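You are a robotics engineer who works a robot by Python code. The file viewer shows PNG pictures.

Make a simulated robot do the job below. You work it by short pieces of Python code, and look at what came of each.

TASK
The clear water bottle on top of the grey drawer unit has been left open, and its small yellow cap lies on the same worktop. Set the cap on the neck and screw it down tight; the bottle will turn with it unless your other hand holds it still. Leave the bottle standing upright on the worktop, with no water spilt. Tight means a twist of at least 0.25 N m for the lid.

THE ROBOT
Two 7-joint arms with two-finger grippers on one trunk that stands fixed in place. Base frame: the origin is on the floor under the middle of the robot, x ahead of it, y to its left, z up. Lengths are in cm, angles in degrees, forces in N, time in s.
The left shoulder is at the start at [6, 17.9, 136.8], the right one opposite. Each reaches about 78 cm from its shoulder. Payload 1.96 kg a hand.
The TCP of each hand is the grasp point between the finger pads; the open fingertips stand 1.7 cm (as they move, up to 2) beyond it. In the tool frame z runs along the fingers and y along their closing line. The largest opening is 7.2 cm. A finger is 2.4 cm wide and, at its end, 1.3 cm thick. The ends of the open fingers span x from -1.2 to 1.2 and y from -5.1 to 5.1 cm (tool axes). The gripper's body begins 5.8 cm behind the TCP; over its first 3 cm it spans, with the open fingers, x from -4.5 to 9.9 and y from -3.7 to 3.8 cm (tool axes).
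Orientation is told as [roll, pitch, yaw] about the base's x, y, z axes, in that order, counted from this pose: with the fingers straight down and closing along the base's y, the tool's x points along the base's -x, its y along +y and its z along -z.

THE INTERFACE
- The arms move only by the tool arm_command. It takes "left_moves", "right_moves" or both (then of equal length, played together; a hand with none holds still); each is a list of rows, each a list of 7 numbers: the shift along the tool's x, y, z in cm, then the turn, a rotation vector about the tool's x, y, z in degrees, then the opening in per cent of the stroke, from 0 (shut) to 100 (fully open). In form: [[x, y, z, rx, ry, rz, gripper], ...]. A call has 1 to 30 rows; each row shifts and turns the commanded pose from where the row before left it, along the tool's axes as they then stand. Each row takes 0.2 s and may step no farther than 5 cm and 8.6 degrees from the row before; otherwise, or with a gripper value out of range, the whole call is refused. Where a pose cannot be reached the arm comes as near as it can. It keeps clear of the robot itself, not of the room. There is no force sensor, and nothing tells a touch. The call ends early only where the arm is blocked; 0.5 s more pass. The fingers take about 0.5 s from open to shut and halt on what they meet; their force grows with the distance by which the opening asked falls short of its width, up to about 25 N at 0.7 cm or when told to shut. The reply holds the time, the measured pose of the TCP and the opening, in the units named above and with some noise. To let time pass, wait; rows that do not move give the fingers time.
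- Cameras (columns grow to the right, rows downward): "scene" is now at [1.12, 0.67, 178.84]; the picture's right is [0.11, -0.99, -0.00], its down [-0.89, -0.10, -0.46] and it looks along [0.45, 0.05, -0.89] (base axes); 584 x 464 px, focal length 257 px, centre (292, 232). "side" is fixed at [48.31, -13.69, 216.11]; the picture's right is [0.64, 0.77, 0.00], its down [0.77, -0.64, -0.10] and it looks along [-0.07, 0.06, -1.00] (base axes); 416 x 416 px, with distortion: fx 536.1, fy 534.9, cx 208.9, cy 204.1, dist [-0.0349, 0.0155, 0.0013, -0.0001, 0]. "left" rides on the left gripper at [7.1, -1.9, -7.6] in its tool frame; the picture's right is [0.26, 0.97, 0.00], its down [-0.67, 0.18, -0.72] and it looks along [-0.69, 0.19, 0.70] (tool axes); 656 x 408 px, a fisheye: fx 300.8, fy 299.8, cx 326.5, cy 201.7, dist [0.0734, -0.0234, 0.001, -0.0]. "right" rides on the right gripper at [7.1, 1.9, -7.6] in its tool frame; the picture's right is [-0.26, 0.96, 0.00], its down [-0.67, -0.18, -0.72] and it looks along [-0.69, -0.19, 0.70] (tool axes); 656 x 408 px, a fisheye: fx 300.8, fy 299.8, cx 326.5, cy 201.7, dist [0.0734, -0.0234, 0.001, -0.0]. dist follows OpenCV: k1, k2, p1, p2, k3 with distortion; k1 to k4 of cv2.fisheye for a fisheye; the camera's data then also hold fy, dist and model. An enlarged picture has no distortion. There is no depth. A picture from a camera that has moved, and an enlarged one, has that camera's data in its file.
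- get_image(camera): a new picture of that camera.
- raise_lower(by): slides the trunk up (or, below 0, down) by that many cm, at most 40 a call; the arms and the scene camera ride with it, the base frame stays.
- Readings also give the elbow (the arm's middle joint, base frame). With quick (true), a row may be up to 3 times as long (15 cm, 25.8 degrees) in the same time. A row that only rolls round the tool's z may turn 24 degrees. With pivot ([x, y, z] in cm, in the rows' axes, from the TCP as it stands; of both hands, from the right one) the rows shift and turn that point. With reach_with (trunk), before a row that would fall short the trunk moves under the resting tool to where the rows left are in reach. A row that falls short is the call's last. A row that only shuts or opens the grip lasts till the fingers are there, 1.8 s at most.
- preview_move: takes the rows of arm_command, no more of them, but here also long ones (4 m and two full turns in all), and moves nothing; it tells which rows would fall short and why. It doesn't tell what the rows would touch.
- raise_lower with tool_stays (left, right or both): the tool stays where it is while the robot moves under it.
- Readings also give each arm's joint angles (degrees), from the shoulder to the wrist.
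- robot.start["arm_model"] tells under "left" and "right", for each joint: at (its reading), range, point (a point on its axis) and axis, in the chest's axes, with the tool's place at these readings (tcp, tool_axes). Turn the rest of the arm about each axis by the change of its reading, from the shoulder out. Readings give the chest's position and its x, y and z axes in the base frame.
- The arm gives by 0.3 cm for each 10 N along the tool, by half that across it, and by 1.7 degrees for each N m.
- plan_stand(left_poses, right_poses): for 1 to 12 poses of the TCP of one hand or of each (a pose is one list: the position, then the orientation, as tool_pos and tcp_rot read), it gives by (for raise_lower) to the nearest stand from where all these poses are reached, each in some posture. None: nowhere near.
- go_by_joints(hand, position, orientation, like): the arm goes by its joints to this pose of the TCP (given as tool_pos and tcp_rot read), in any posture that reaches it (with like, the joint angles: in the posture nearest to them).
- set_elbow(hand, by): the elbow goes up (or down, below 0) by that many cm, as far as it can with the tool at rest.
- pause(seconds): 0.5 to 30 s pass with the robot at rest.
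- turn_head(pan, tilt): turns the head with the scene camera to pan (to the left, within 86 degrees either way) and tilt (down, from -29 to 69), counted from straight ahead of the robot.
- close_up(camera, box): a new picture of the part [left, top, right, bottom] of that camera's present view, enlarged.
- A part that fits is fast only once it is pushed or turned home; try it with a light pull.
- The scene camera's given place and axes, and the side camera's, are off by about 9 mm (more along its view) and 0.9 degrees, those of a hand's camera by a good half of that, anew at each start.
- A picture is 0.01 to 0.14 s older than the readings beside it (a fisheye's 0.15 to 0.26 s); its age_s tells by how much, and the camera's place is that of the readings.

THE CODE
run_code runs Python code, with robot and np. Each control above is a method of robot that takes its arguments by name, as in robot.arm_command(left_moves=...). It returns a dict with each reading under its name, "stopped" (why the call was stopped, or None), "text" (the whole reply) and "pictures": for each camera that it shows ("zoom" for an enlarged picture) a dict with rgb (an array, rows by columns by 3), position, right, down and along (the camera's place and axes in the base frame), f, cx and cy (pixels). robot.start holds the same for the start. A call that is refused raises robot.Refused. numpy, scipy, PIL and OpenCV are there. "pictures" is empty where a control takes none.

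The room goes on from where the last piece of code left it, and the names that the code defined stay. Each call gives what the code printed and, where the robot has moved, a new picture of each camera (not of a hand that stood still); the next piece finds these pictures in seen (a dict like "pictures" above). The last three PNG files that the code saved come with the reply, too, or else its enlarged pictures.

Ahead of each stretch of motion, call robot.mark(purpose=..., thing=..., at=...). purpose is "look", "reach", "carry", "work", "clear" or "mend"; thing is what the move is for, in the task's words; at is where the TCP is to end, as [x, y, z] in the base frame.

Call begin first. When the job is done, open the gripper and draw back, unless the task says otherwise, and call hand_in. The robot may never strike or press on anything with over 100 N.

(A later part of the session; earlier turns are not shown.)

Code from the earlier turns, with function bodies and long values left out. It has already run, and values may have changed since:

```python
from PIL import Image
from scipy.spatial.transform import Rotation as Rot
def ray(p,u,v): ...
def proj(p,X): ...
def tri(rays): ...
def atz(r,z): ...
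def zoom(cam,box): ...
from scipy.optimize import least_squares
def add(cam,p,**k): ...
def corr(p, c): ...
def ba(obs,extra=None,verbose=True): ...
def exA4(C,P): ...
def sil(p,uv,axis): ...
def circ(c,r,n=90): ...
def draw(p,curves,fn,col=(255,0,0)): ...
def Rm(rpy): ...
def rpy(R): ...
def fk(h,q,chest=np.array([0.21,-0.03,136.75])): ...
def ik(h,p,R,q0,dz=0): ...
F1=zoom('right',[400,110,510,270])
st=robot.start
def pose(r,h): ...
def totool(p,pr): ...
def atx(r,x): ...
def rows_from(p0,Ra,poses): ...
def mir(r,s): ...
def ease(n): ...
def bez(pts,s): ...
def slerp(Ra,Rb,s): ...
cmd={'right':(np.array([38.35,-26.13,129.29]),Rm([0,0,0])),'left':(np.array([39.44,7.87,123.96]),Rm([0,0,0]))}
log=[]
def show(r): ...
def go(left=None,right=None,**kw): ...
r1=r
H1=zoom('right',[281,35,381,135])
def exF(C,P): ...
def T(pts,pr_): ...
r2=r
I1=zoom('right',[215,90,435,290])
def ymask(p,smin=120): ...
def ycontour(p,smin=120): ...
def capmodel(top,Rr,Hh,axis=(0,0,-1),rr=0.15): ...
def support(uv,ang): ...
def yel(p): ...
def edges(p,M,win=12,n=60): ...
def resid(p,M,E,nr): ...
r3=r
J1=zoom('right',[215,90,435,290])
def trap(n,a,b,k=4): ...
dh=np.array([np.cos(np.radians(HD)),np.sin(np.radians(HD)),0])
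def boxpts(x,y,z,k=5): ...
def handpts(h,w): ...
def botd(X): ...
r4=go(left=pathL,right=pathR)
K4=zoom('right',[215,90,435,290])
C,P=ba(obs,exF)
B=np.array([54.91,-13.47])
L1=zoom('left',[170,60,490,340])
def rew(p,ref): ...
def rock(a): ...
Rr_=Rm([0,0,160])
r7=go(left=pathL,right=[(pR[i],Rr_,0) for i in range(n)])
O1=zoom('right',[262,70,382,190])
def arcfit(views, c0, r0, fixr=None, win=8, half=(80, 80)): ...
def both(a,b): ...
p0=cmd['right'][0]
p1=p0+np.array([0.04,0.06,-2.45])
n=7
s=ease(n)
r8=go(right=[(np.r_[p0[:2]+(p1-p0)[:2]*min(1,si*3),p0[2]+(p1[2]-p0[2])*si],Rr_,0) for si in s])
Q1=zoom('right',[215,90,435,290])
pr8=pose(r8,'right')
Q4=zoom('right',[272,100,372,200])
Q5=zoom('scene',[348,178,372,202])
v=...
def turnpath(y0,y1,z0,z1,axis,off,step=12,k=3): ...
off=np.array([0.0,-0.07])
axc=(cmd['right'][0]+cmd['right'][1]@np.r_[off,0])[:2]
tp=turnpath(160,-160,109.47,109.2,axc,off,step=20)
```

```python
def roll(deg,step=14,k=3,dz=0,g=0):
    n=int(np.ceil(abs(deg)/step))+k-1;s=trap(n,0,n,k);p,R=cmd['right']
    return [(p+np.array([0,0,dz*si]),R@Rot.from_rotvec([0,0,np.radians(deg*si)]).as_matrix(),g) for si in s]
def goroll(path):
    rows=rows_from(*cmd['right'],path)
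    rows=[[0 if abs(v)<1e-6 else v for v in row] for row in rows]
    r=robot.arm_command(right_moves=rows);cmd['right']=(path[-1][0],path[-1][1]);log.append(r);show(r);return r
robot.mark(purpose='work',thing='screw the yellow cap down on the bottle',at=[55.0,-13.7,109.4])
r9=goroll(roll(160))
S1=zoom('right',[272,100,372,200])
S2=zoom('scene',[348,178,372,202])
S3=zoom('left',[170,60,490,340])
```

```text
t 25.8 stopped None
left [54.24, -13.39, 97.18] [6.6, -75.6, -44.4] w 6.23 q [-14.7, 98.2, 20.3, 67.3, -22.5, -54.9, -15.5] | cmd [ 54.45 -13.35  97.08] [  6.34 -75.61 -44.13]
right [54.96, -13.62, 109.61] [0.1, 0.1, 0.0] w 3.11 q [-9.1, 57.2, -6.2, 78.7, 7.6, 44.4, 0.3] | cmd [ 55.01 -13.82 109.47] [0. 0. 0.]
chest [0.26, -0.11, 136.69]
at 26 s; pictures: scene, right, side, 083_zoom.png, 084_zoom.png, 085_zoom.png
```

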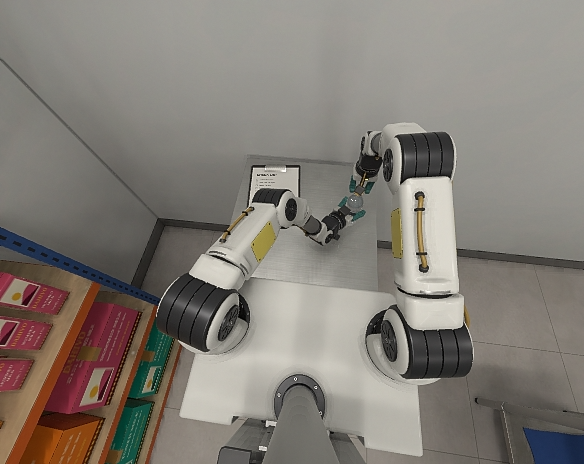

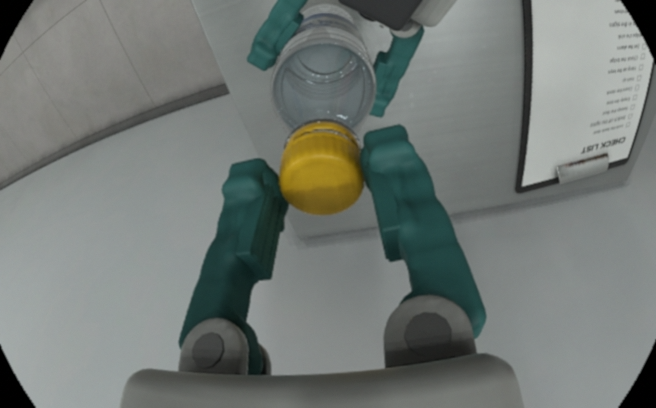

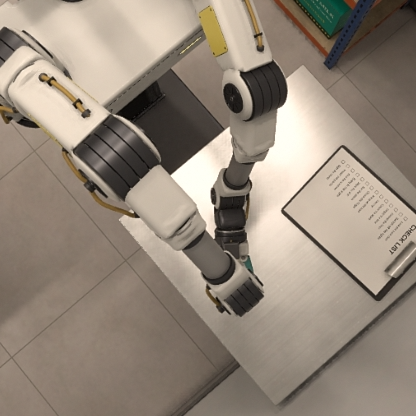

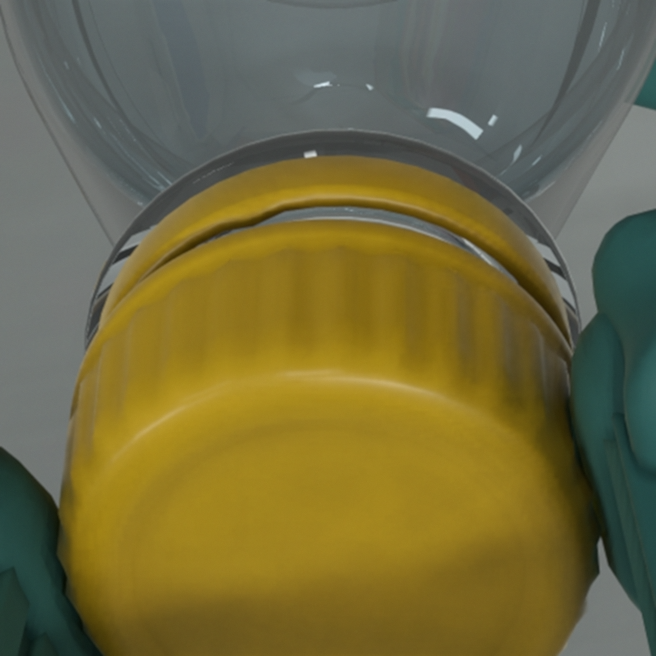

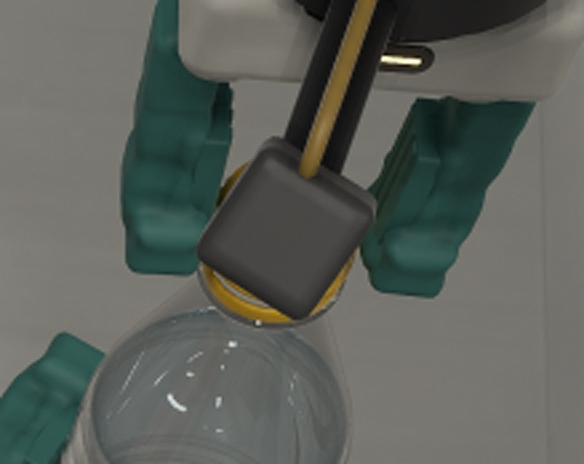

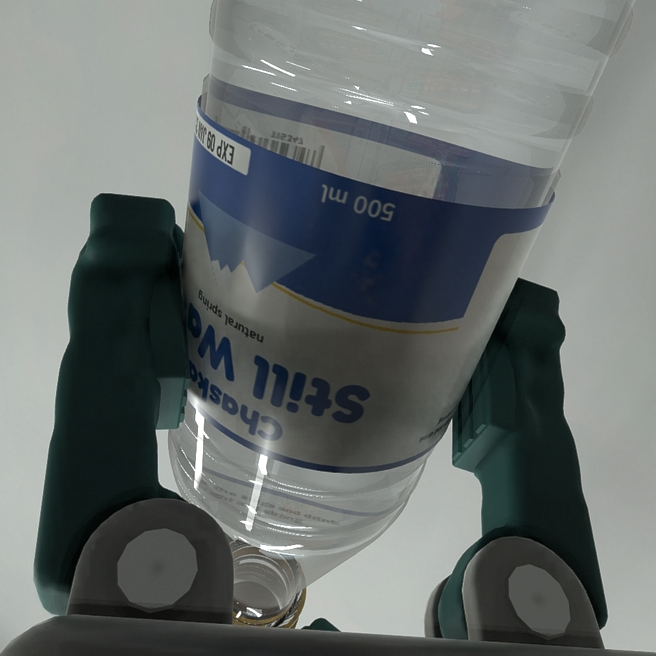

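```python
r10=goroll(roll(150,step=8.4,dz=-0.3))
T1=zoom('right',[272,100,372,200])
T2=zoom('scene',[348,178,372,202])
T3=zoom('left',[170,60,490,340])
print(r10['text'])
```

```text
t 30.2 stopped None
left [53.99, -13.25, 97.16] [7.2, -75.6, -45.9] w 6.12 q [-14.5, 97.9, 19.9, 68.0, -23.6, -55.2, -15.1] | cmd [ 54.45 -13.35  97.08] [  6.34 -75.61 -44.13]
right [55.15, -13.61, 109.46] [0.1, 0.5, -149.6] w 3.08 q [-26.4, 62.9, -32.4, 78.3, 38.8, 49.5, 132.4] | cmd [ 55.01 -13.82 109.17] [   0.    0. -150.]
chest [0.1, 0.07, 136.7]
t: 30.2
left_tool_pos: [53.99, -13.25, 97.16]
left_tcp_rot: [7.2, -75.6, -45.9]
left_grip_width: 6.12
left_joint angles: [-14.5, 97.9, 19.9, 68.0, -23.6, -55.2, -15.1]
left_elbow: [31.29, 10.23, 129.94]
right_tool_pos: [55.15, -13.61, 109.46]
right_tcp_rot: [0.1, 0.5, -149.6]
right_grip_width: 3.08
right_joint angles: [-26.4, 62.9, -32.4, 78.3, 38.8, 49.5, 132.4]
right_elbow: [29.65, -8.29, 146.45]
right joints allow a turn about the tool's z of: [40.0, -350.0]
trunk travel left (down, up): [-91.3, 7.7]
chest position: [0.1, 0.07, 136.7]
chest axes: [[1.0, 0.0001, -0.0013], [-0.0001, 1.0, 0.0001], [0.0013, -0.0001, 1.0]]
head pan, tilt: [6.2, 62.8]
at 30 s; pictures: scene, right, left, side, 088_zoom.png, 089_zoom.png, 090_zoom.png
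```

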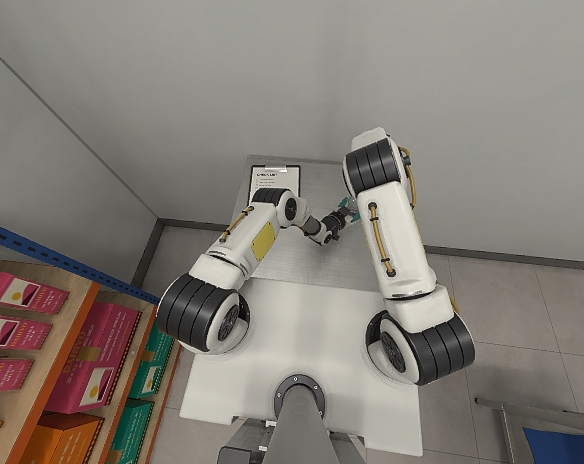

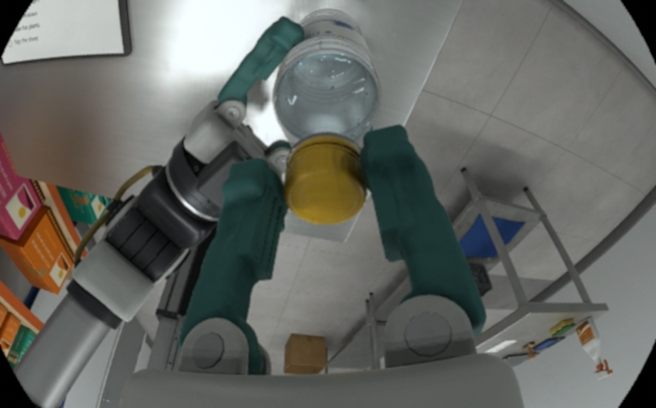

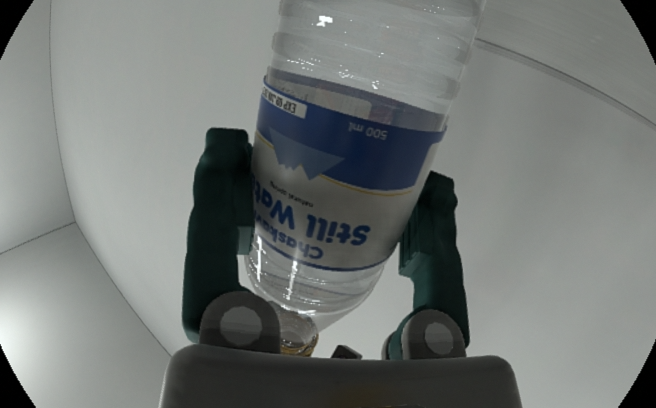

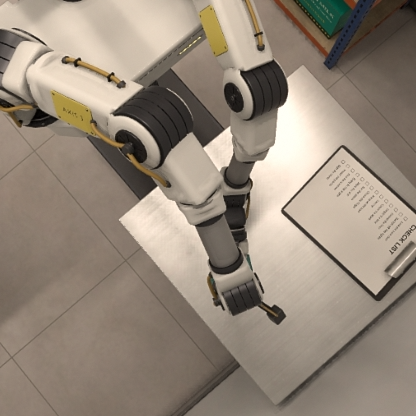

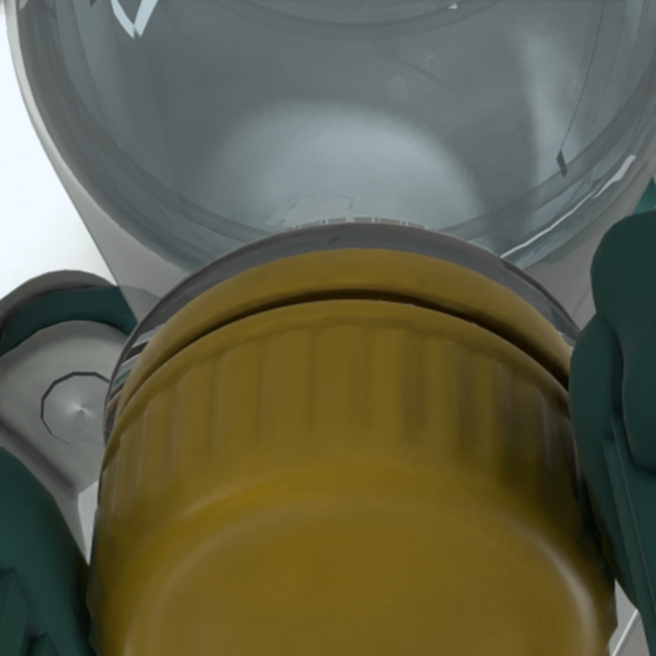

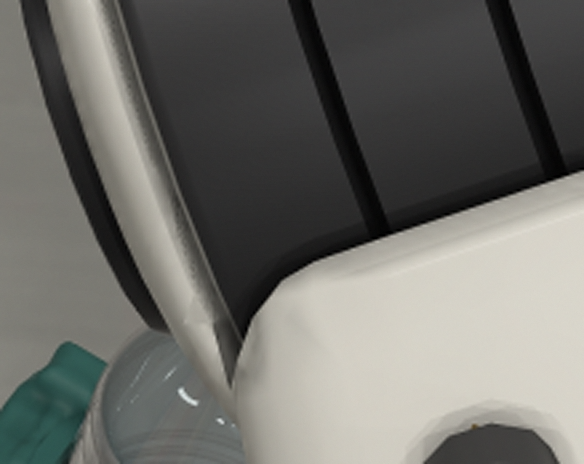

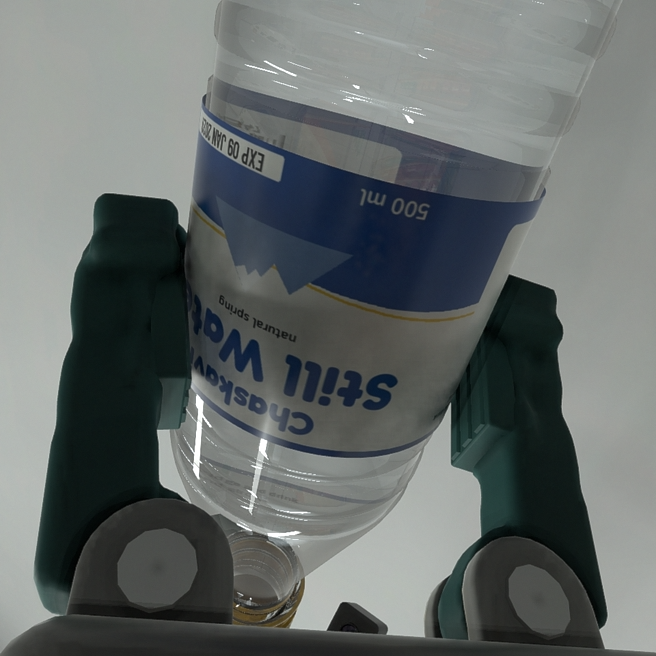

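```python
for r_ in (r7,r8,r9,r10):
    a=pose(r_,'left');print('left dev',a[0]-cmd['left'][0],Rot.from_matrix(a[1]@cmd['left'][1].T).as_rotvec(degrees=True))
a=pose(r10,'right');print('right dev',a[0]-cmd['right'][0],Rot.from_matrix(a[1]@cmd['right'][1].T).as_rotvec(degrees=True))
for r_ in (r7,r8,r9,r10):
    ch=np.array(r_['chest position']);A=np.array(r_['chest axes']).T
    for h in('left','right'):
        p_,R_,_=fk(h,np.array(r_[h+'_joint angles']),np.zeros(3));p_=A@p_+ch;R_=A@R_
        a=pose(r_,h);print(h,'reading - fk',a[0]-p_,Rot.from_matrix(a[1]@R_.T).as_rotvec(degrees=True))
g=robot.get_image(camera='right');print(g['text'])
def labfit(p,Ls,Rs,Rr=3.25):
    q=corr(p,C['left'])
    def f(x):
        o_=[]
        for uvs,sg in((Ls,1),(Rs,-1)):
            for uv in uvs:
                o,d=ray(q,*uv);ax=np.array([x[2],x[3],1]);nn=np.cross(d,ax);nn/=np.linalg.norm(nn)
                o_.append(-nn@(np.r_[x[:2],96]-o)-sg*Rr)
        return o_+[x[2]*.5,x[3]*.5]
    s_=least_squares(f,[*B,0,0]);return s_.x[:2],np.degrees(s_.x[2:])
print('L1',labfit(L1,[(181,92),(167,210)],[(537,190),(490,298),(440,402)]))
print('S3',labfit(S3,[(196,100),(184,225)],[(557,193),(520,280),(441,447)]))
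print('T3',labfit(T3,[(202,98),(187,220)],[(546,188),(509,274),(440,425)]))
U1=zoom('right',[215,0,435,290])
U2=zoom('right',[272,120,382,230])
```

```text
left dev [-0.11  0.06  0.15] [-0.07  0.08  0.01]
left dev [-0.12  0.08  0.15] [-0.12  0.14  0.02]
left dev [-0.21 -0.04  0.1 ] [ 0.05 -0.04 -0.02]
left dev [-0.46  0.1   0.08] [ 0.16 -0.14 -0.93]
right dev [0.14 0.21 0.29] [ 0.17 -0.48  0.4 ]
left reading - fk [ 0.04  0.05 -0.07] [-0.03  0.02 -0.08]
right reading - fk [ 0.21  0.1  -0.03] [0.02 0.1  0.1 ]
left reading - fk [ 0.08 -0.05 -0.11] [ 0.04  0.04 -0.  ]
right reading - fk [ 0.23 -0.07 -0.06] [ 0.03  0.01 -0.  ]
left reading - fk [ 0.01 -0.12 -0.12] [ 0.03  0.1  -0.02]
right reading - fk [ 0.19  0.11 -0.1 ] [-0.01  0.17  0.  ]
left reading - fk [ 0.15 -0.23 -0.18] [-0.01  0.18 -0.01]
right reading - fk [ 0.32 -0.12 -0.1 ] [ 0.13 -0.   -0.17]
taken
L1 (array([ 55.09, -13.54]), array([-0.21,  0.55]))
S3 (array([ 55.06, -13.42]), array([0.23, 0.5 ]))
T3 (array([ 55.26, -13.65]), array([-1.35,  0.46]))
at 30 s; pictures: 093_zoom.png, 094_zoom.png
```

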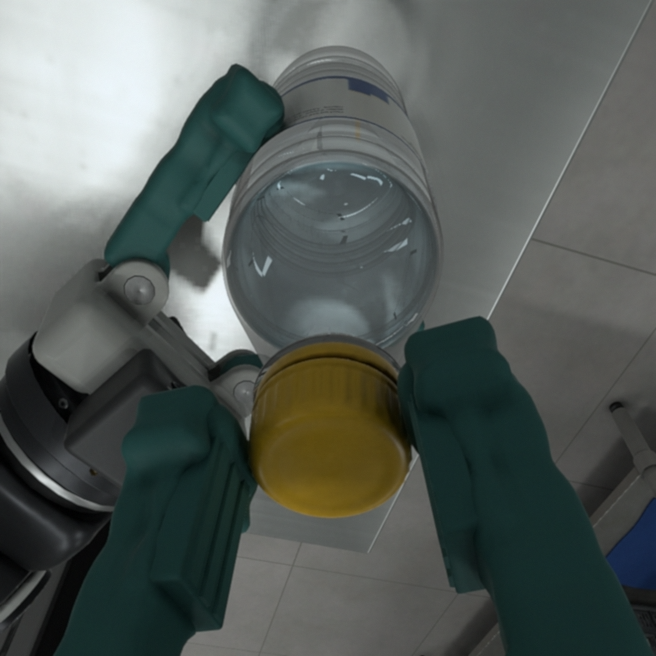

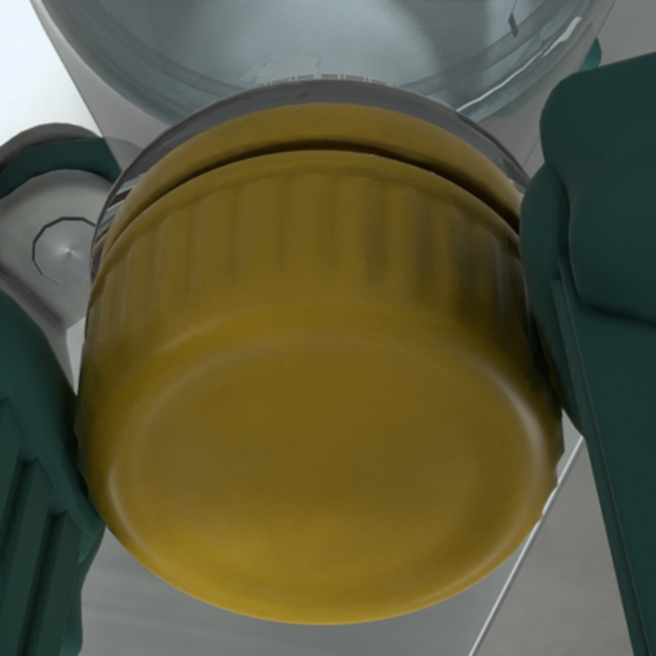

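```python
def dev(r_):
    for h in('left','right'):
        a=pose(r_,h);print(h,'dev',a[0]-cmd[h][0],Rot.from_matrix(a[1]@cmd[h][1].T).as_rotvec(degrees=True))
p0,Ra=cmd['right'];offc=np.array([-0.5,0,0]);c0=p0+Ra@offc
path=[]
for sh,an in((.4,0.5),(.8,1.5),(1,3),(1,4.8),(1,6)):
    R=Ra@Rot.from_rotvec([0,0,np.radians(an)]).as_matrix()
    path.append((c0+sh*np.array([0.5,0.1,0.05])-R@offc,R,0))
r11=go(right=path);dev(r11)
V1=zoom('right',[272,120,382,230])
V2=zoom('right',[215,0,435,290])
V3=zoom('left',[170,60,490,340])
```

```text
t 31.5 stopped None
left [54.23, -13.26, 97.13] [5.7, -75.5, -44.4] w 6.12 q [-14.5, 97.9, 20.0, 67.9, -23.6, -54.9, -14.7] | cmd [ 54.45 -13.35  97.08] [  6.34 -75.61 -44.13]
right [55.52, -13.57, 109.34] [0.1, 0.2, -155.3] w 3.08 q [-26.7, 64.0, -33.5, 76.6, 39.7, 50.7, 138.3] | cmd [ 55.53 -13.77 109.22] [   0.    0. -156.]
chest [0.15, 0.04, 136.69]
left dev [-0.22  0.09  0.05] [-0.04  0.19 -0.89]
right dev [-0.01  0.2   0.12] [-0.01 -0.22  0.7 ]
at 31 s; pictures: scene, right, side, 096_zoom.png, 097_zoom.png, 098_zoom.png
```

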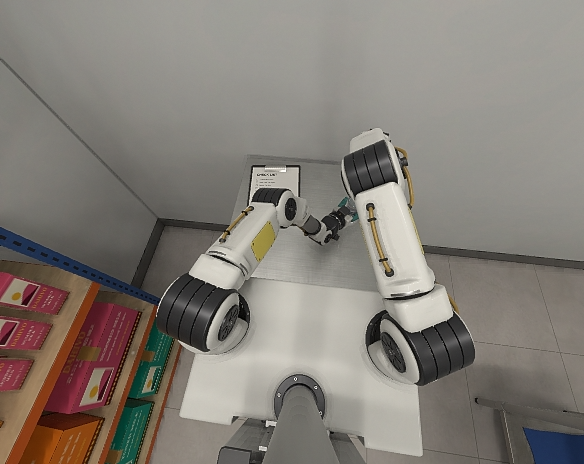

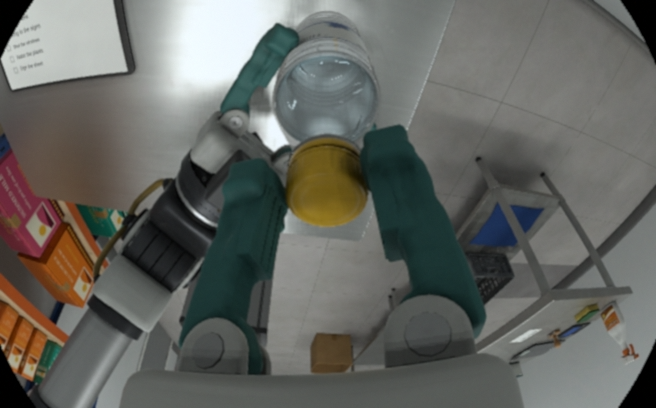

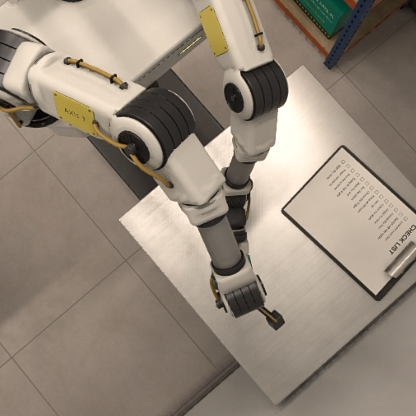

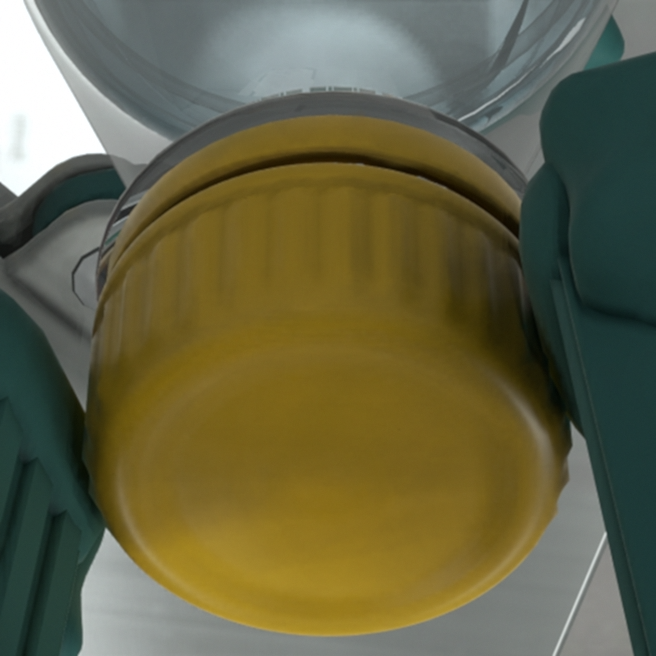

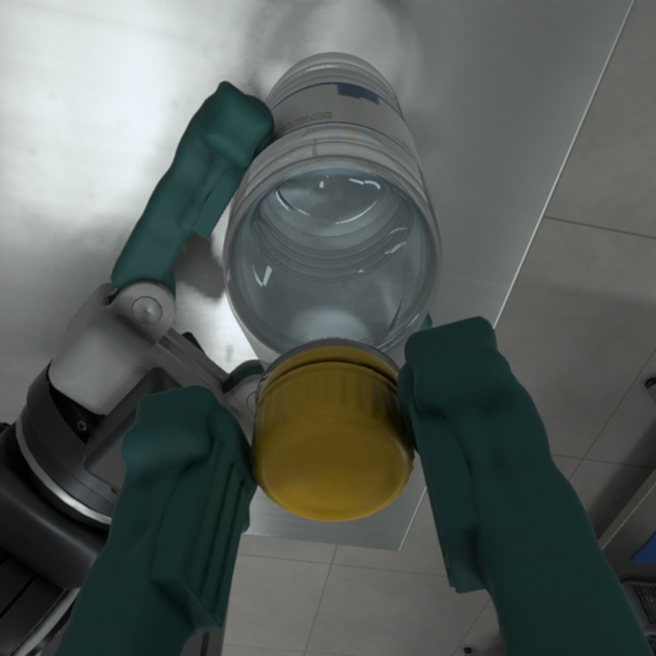

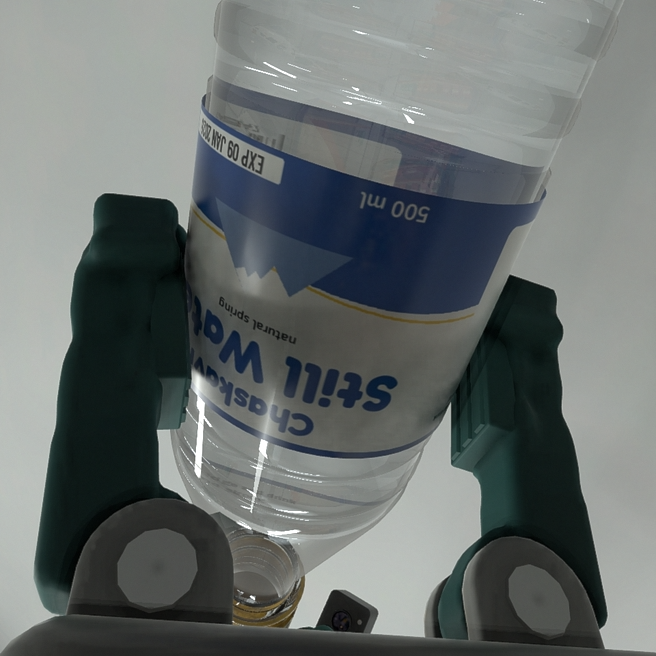

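```python
pr_,Rr2=cmd['right'];pl_,Rl2=cmd['left']
endR=np.array([49,-23,120.]);endL=pl_-11*dh+np.array([0,0,3.5])
robot.mark(purpose='clear',thing='capped water bottle',at=[float(v) for v in endR])
n=11;s=ease(n)
pR=bez([pr_,pr_+[0,0,6],pr_+[-1,-2,9],endR],s)
pL=bez([pl_,pl_-5*dh,pl_-8*dh+[0,0,1],endL],s)
pathR=[(pr_,Rr2,75),(pr_,Rr2,75),(pr_,Rr2,75)]+[(pR[i],Rr2,75+25*s[i]) for i in range(n)]
pathL=[(pl_,Rl2,60),(pl_,Rl2,100),(pl_,Rl2,100)]+[(pL[i],Rl2,100) for i in range(n)]
r12=go(left=pathL,right=pathR)
W1=zoom('left',[200,20,420,300])
W2=zoom('side',[200,250,270,320])
W3=zoom('scene',[325,175,385,235])
```

```text
t 35.6 stopped None
left [45.61, -6.61, 100.64] [5.7, -75.4, -43.5] w 7.24 q [-6.6, 85.7, 17.0, 101.8, -23.8, -74.4, -20.6] | cmd [ 45.78  -6.57 100.58] [  6.34 -75.61 -44.13]
right [49.04, -22.88, 120.04] [0.0, 0.2, -155.8] w 6.97 q [-21.8, 38.2, -35.8, 100.0, 28.1, 50.7, 129.5] | cmd [ 49. -23. 120.] [   0.    0. -156.]
chest [0.4, -0.08, 136.8]
at 36 s; pictures: scene, right, left, side, 101_zoom.png, 102_zoom.png, 103_zoom.png
```

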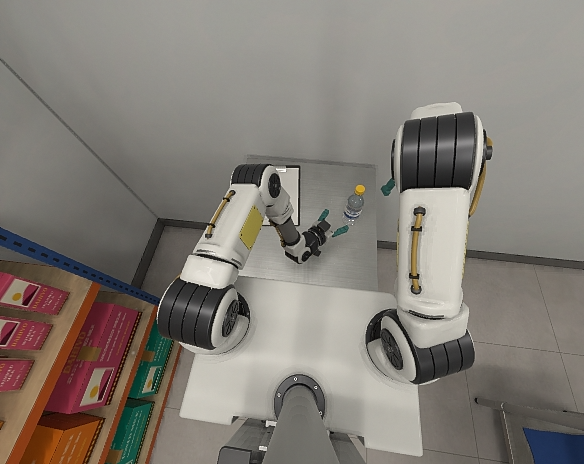

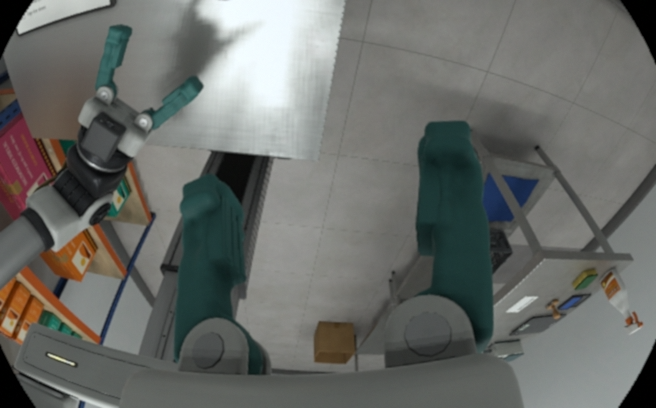

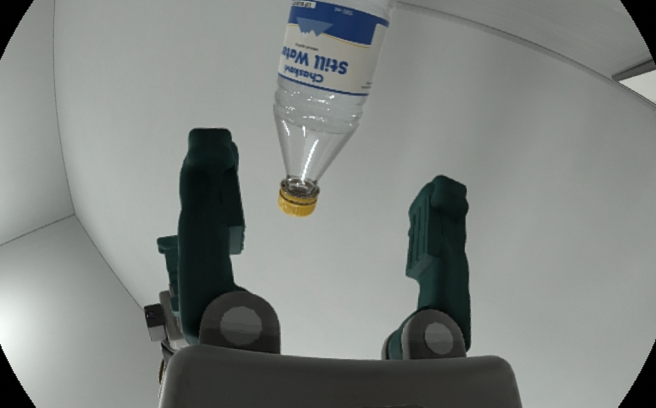

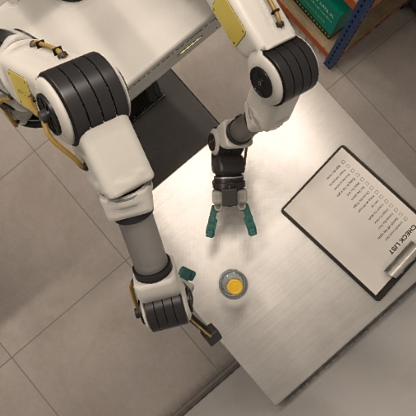

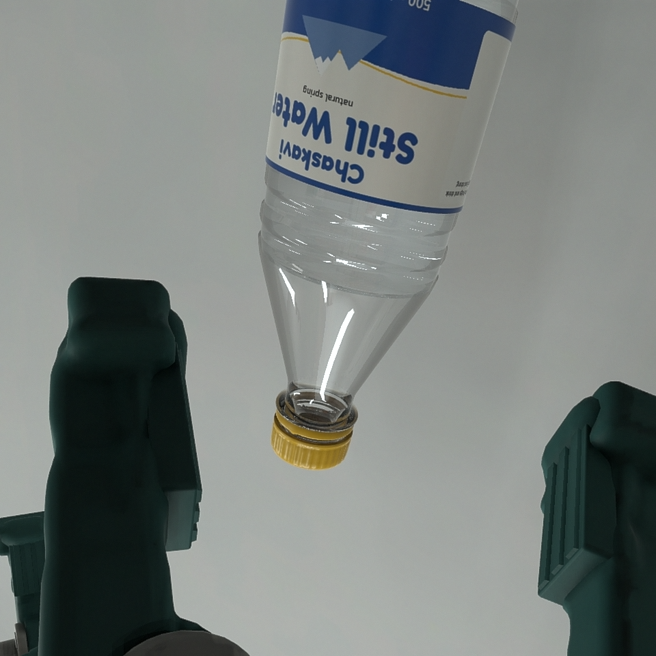

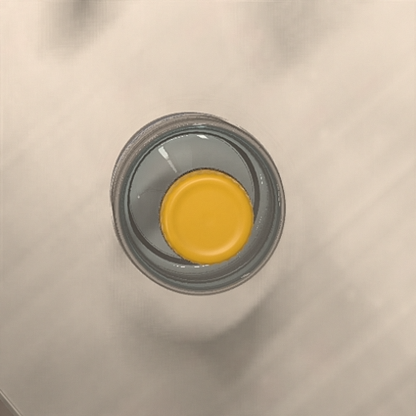

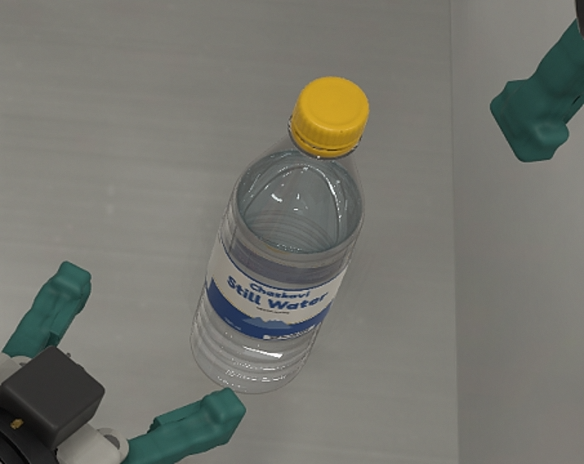

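```python
X1=zoom('left',[268,168,328,228])
ct=tri([ray(corr(W2,C['side']),207.5,217),ray(corr(W3,C['scene']),333,103)]);print('cap top',ct)
draw(corr(X1,C['left']),[circ(ct[0]-[0,0,.1],1.55,40),circ(ct[0]-[0,0,1.2],1.55,40)],'a.png')
Image.fromarray(X1['rgb']).save('b.png')
```

```text
cap top (array([ 55.17, -13.66, 109.16]), [0.08, 0.08])
at 36 s; pictures: a.png, b.png
```

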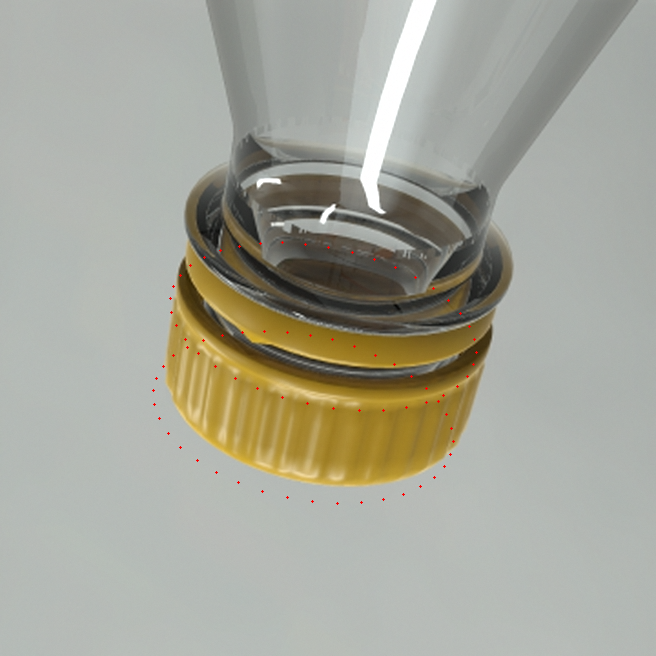

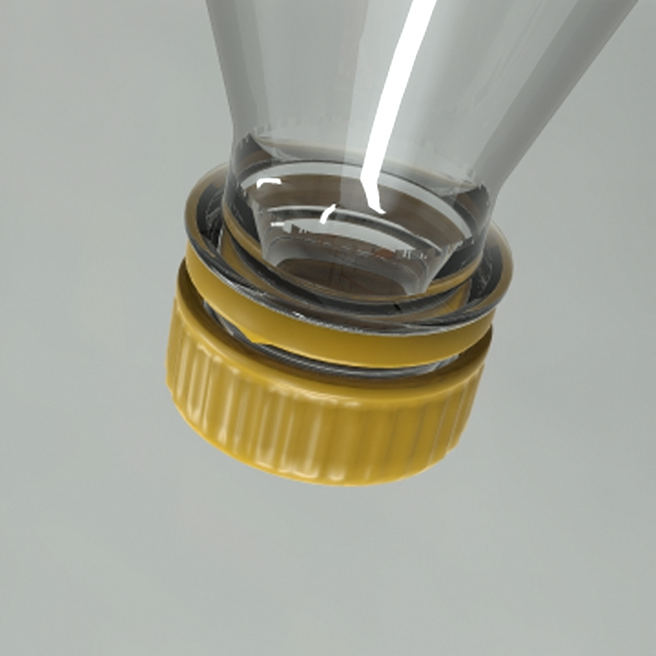

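Request:
hand_in()

```text
Handed in.
```

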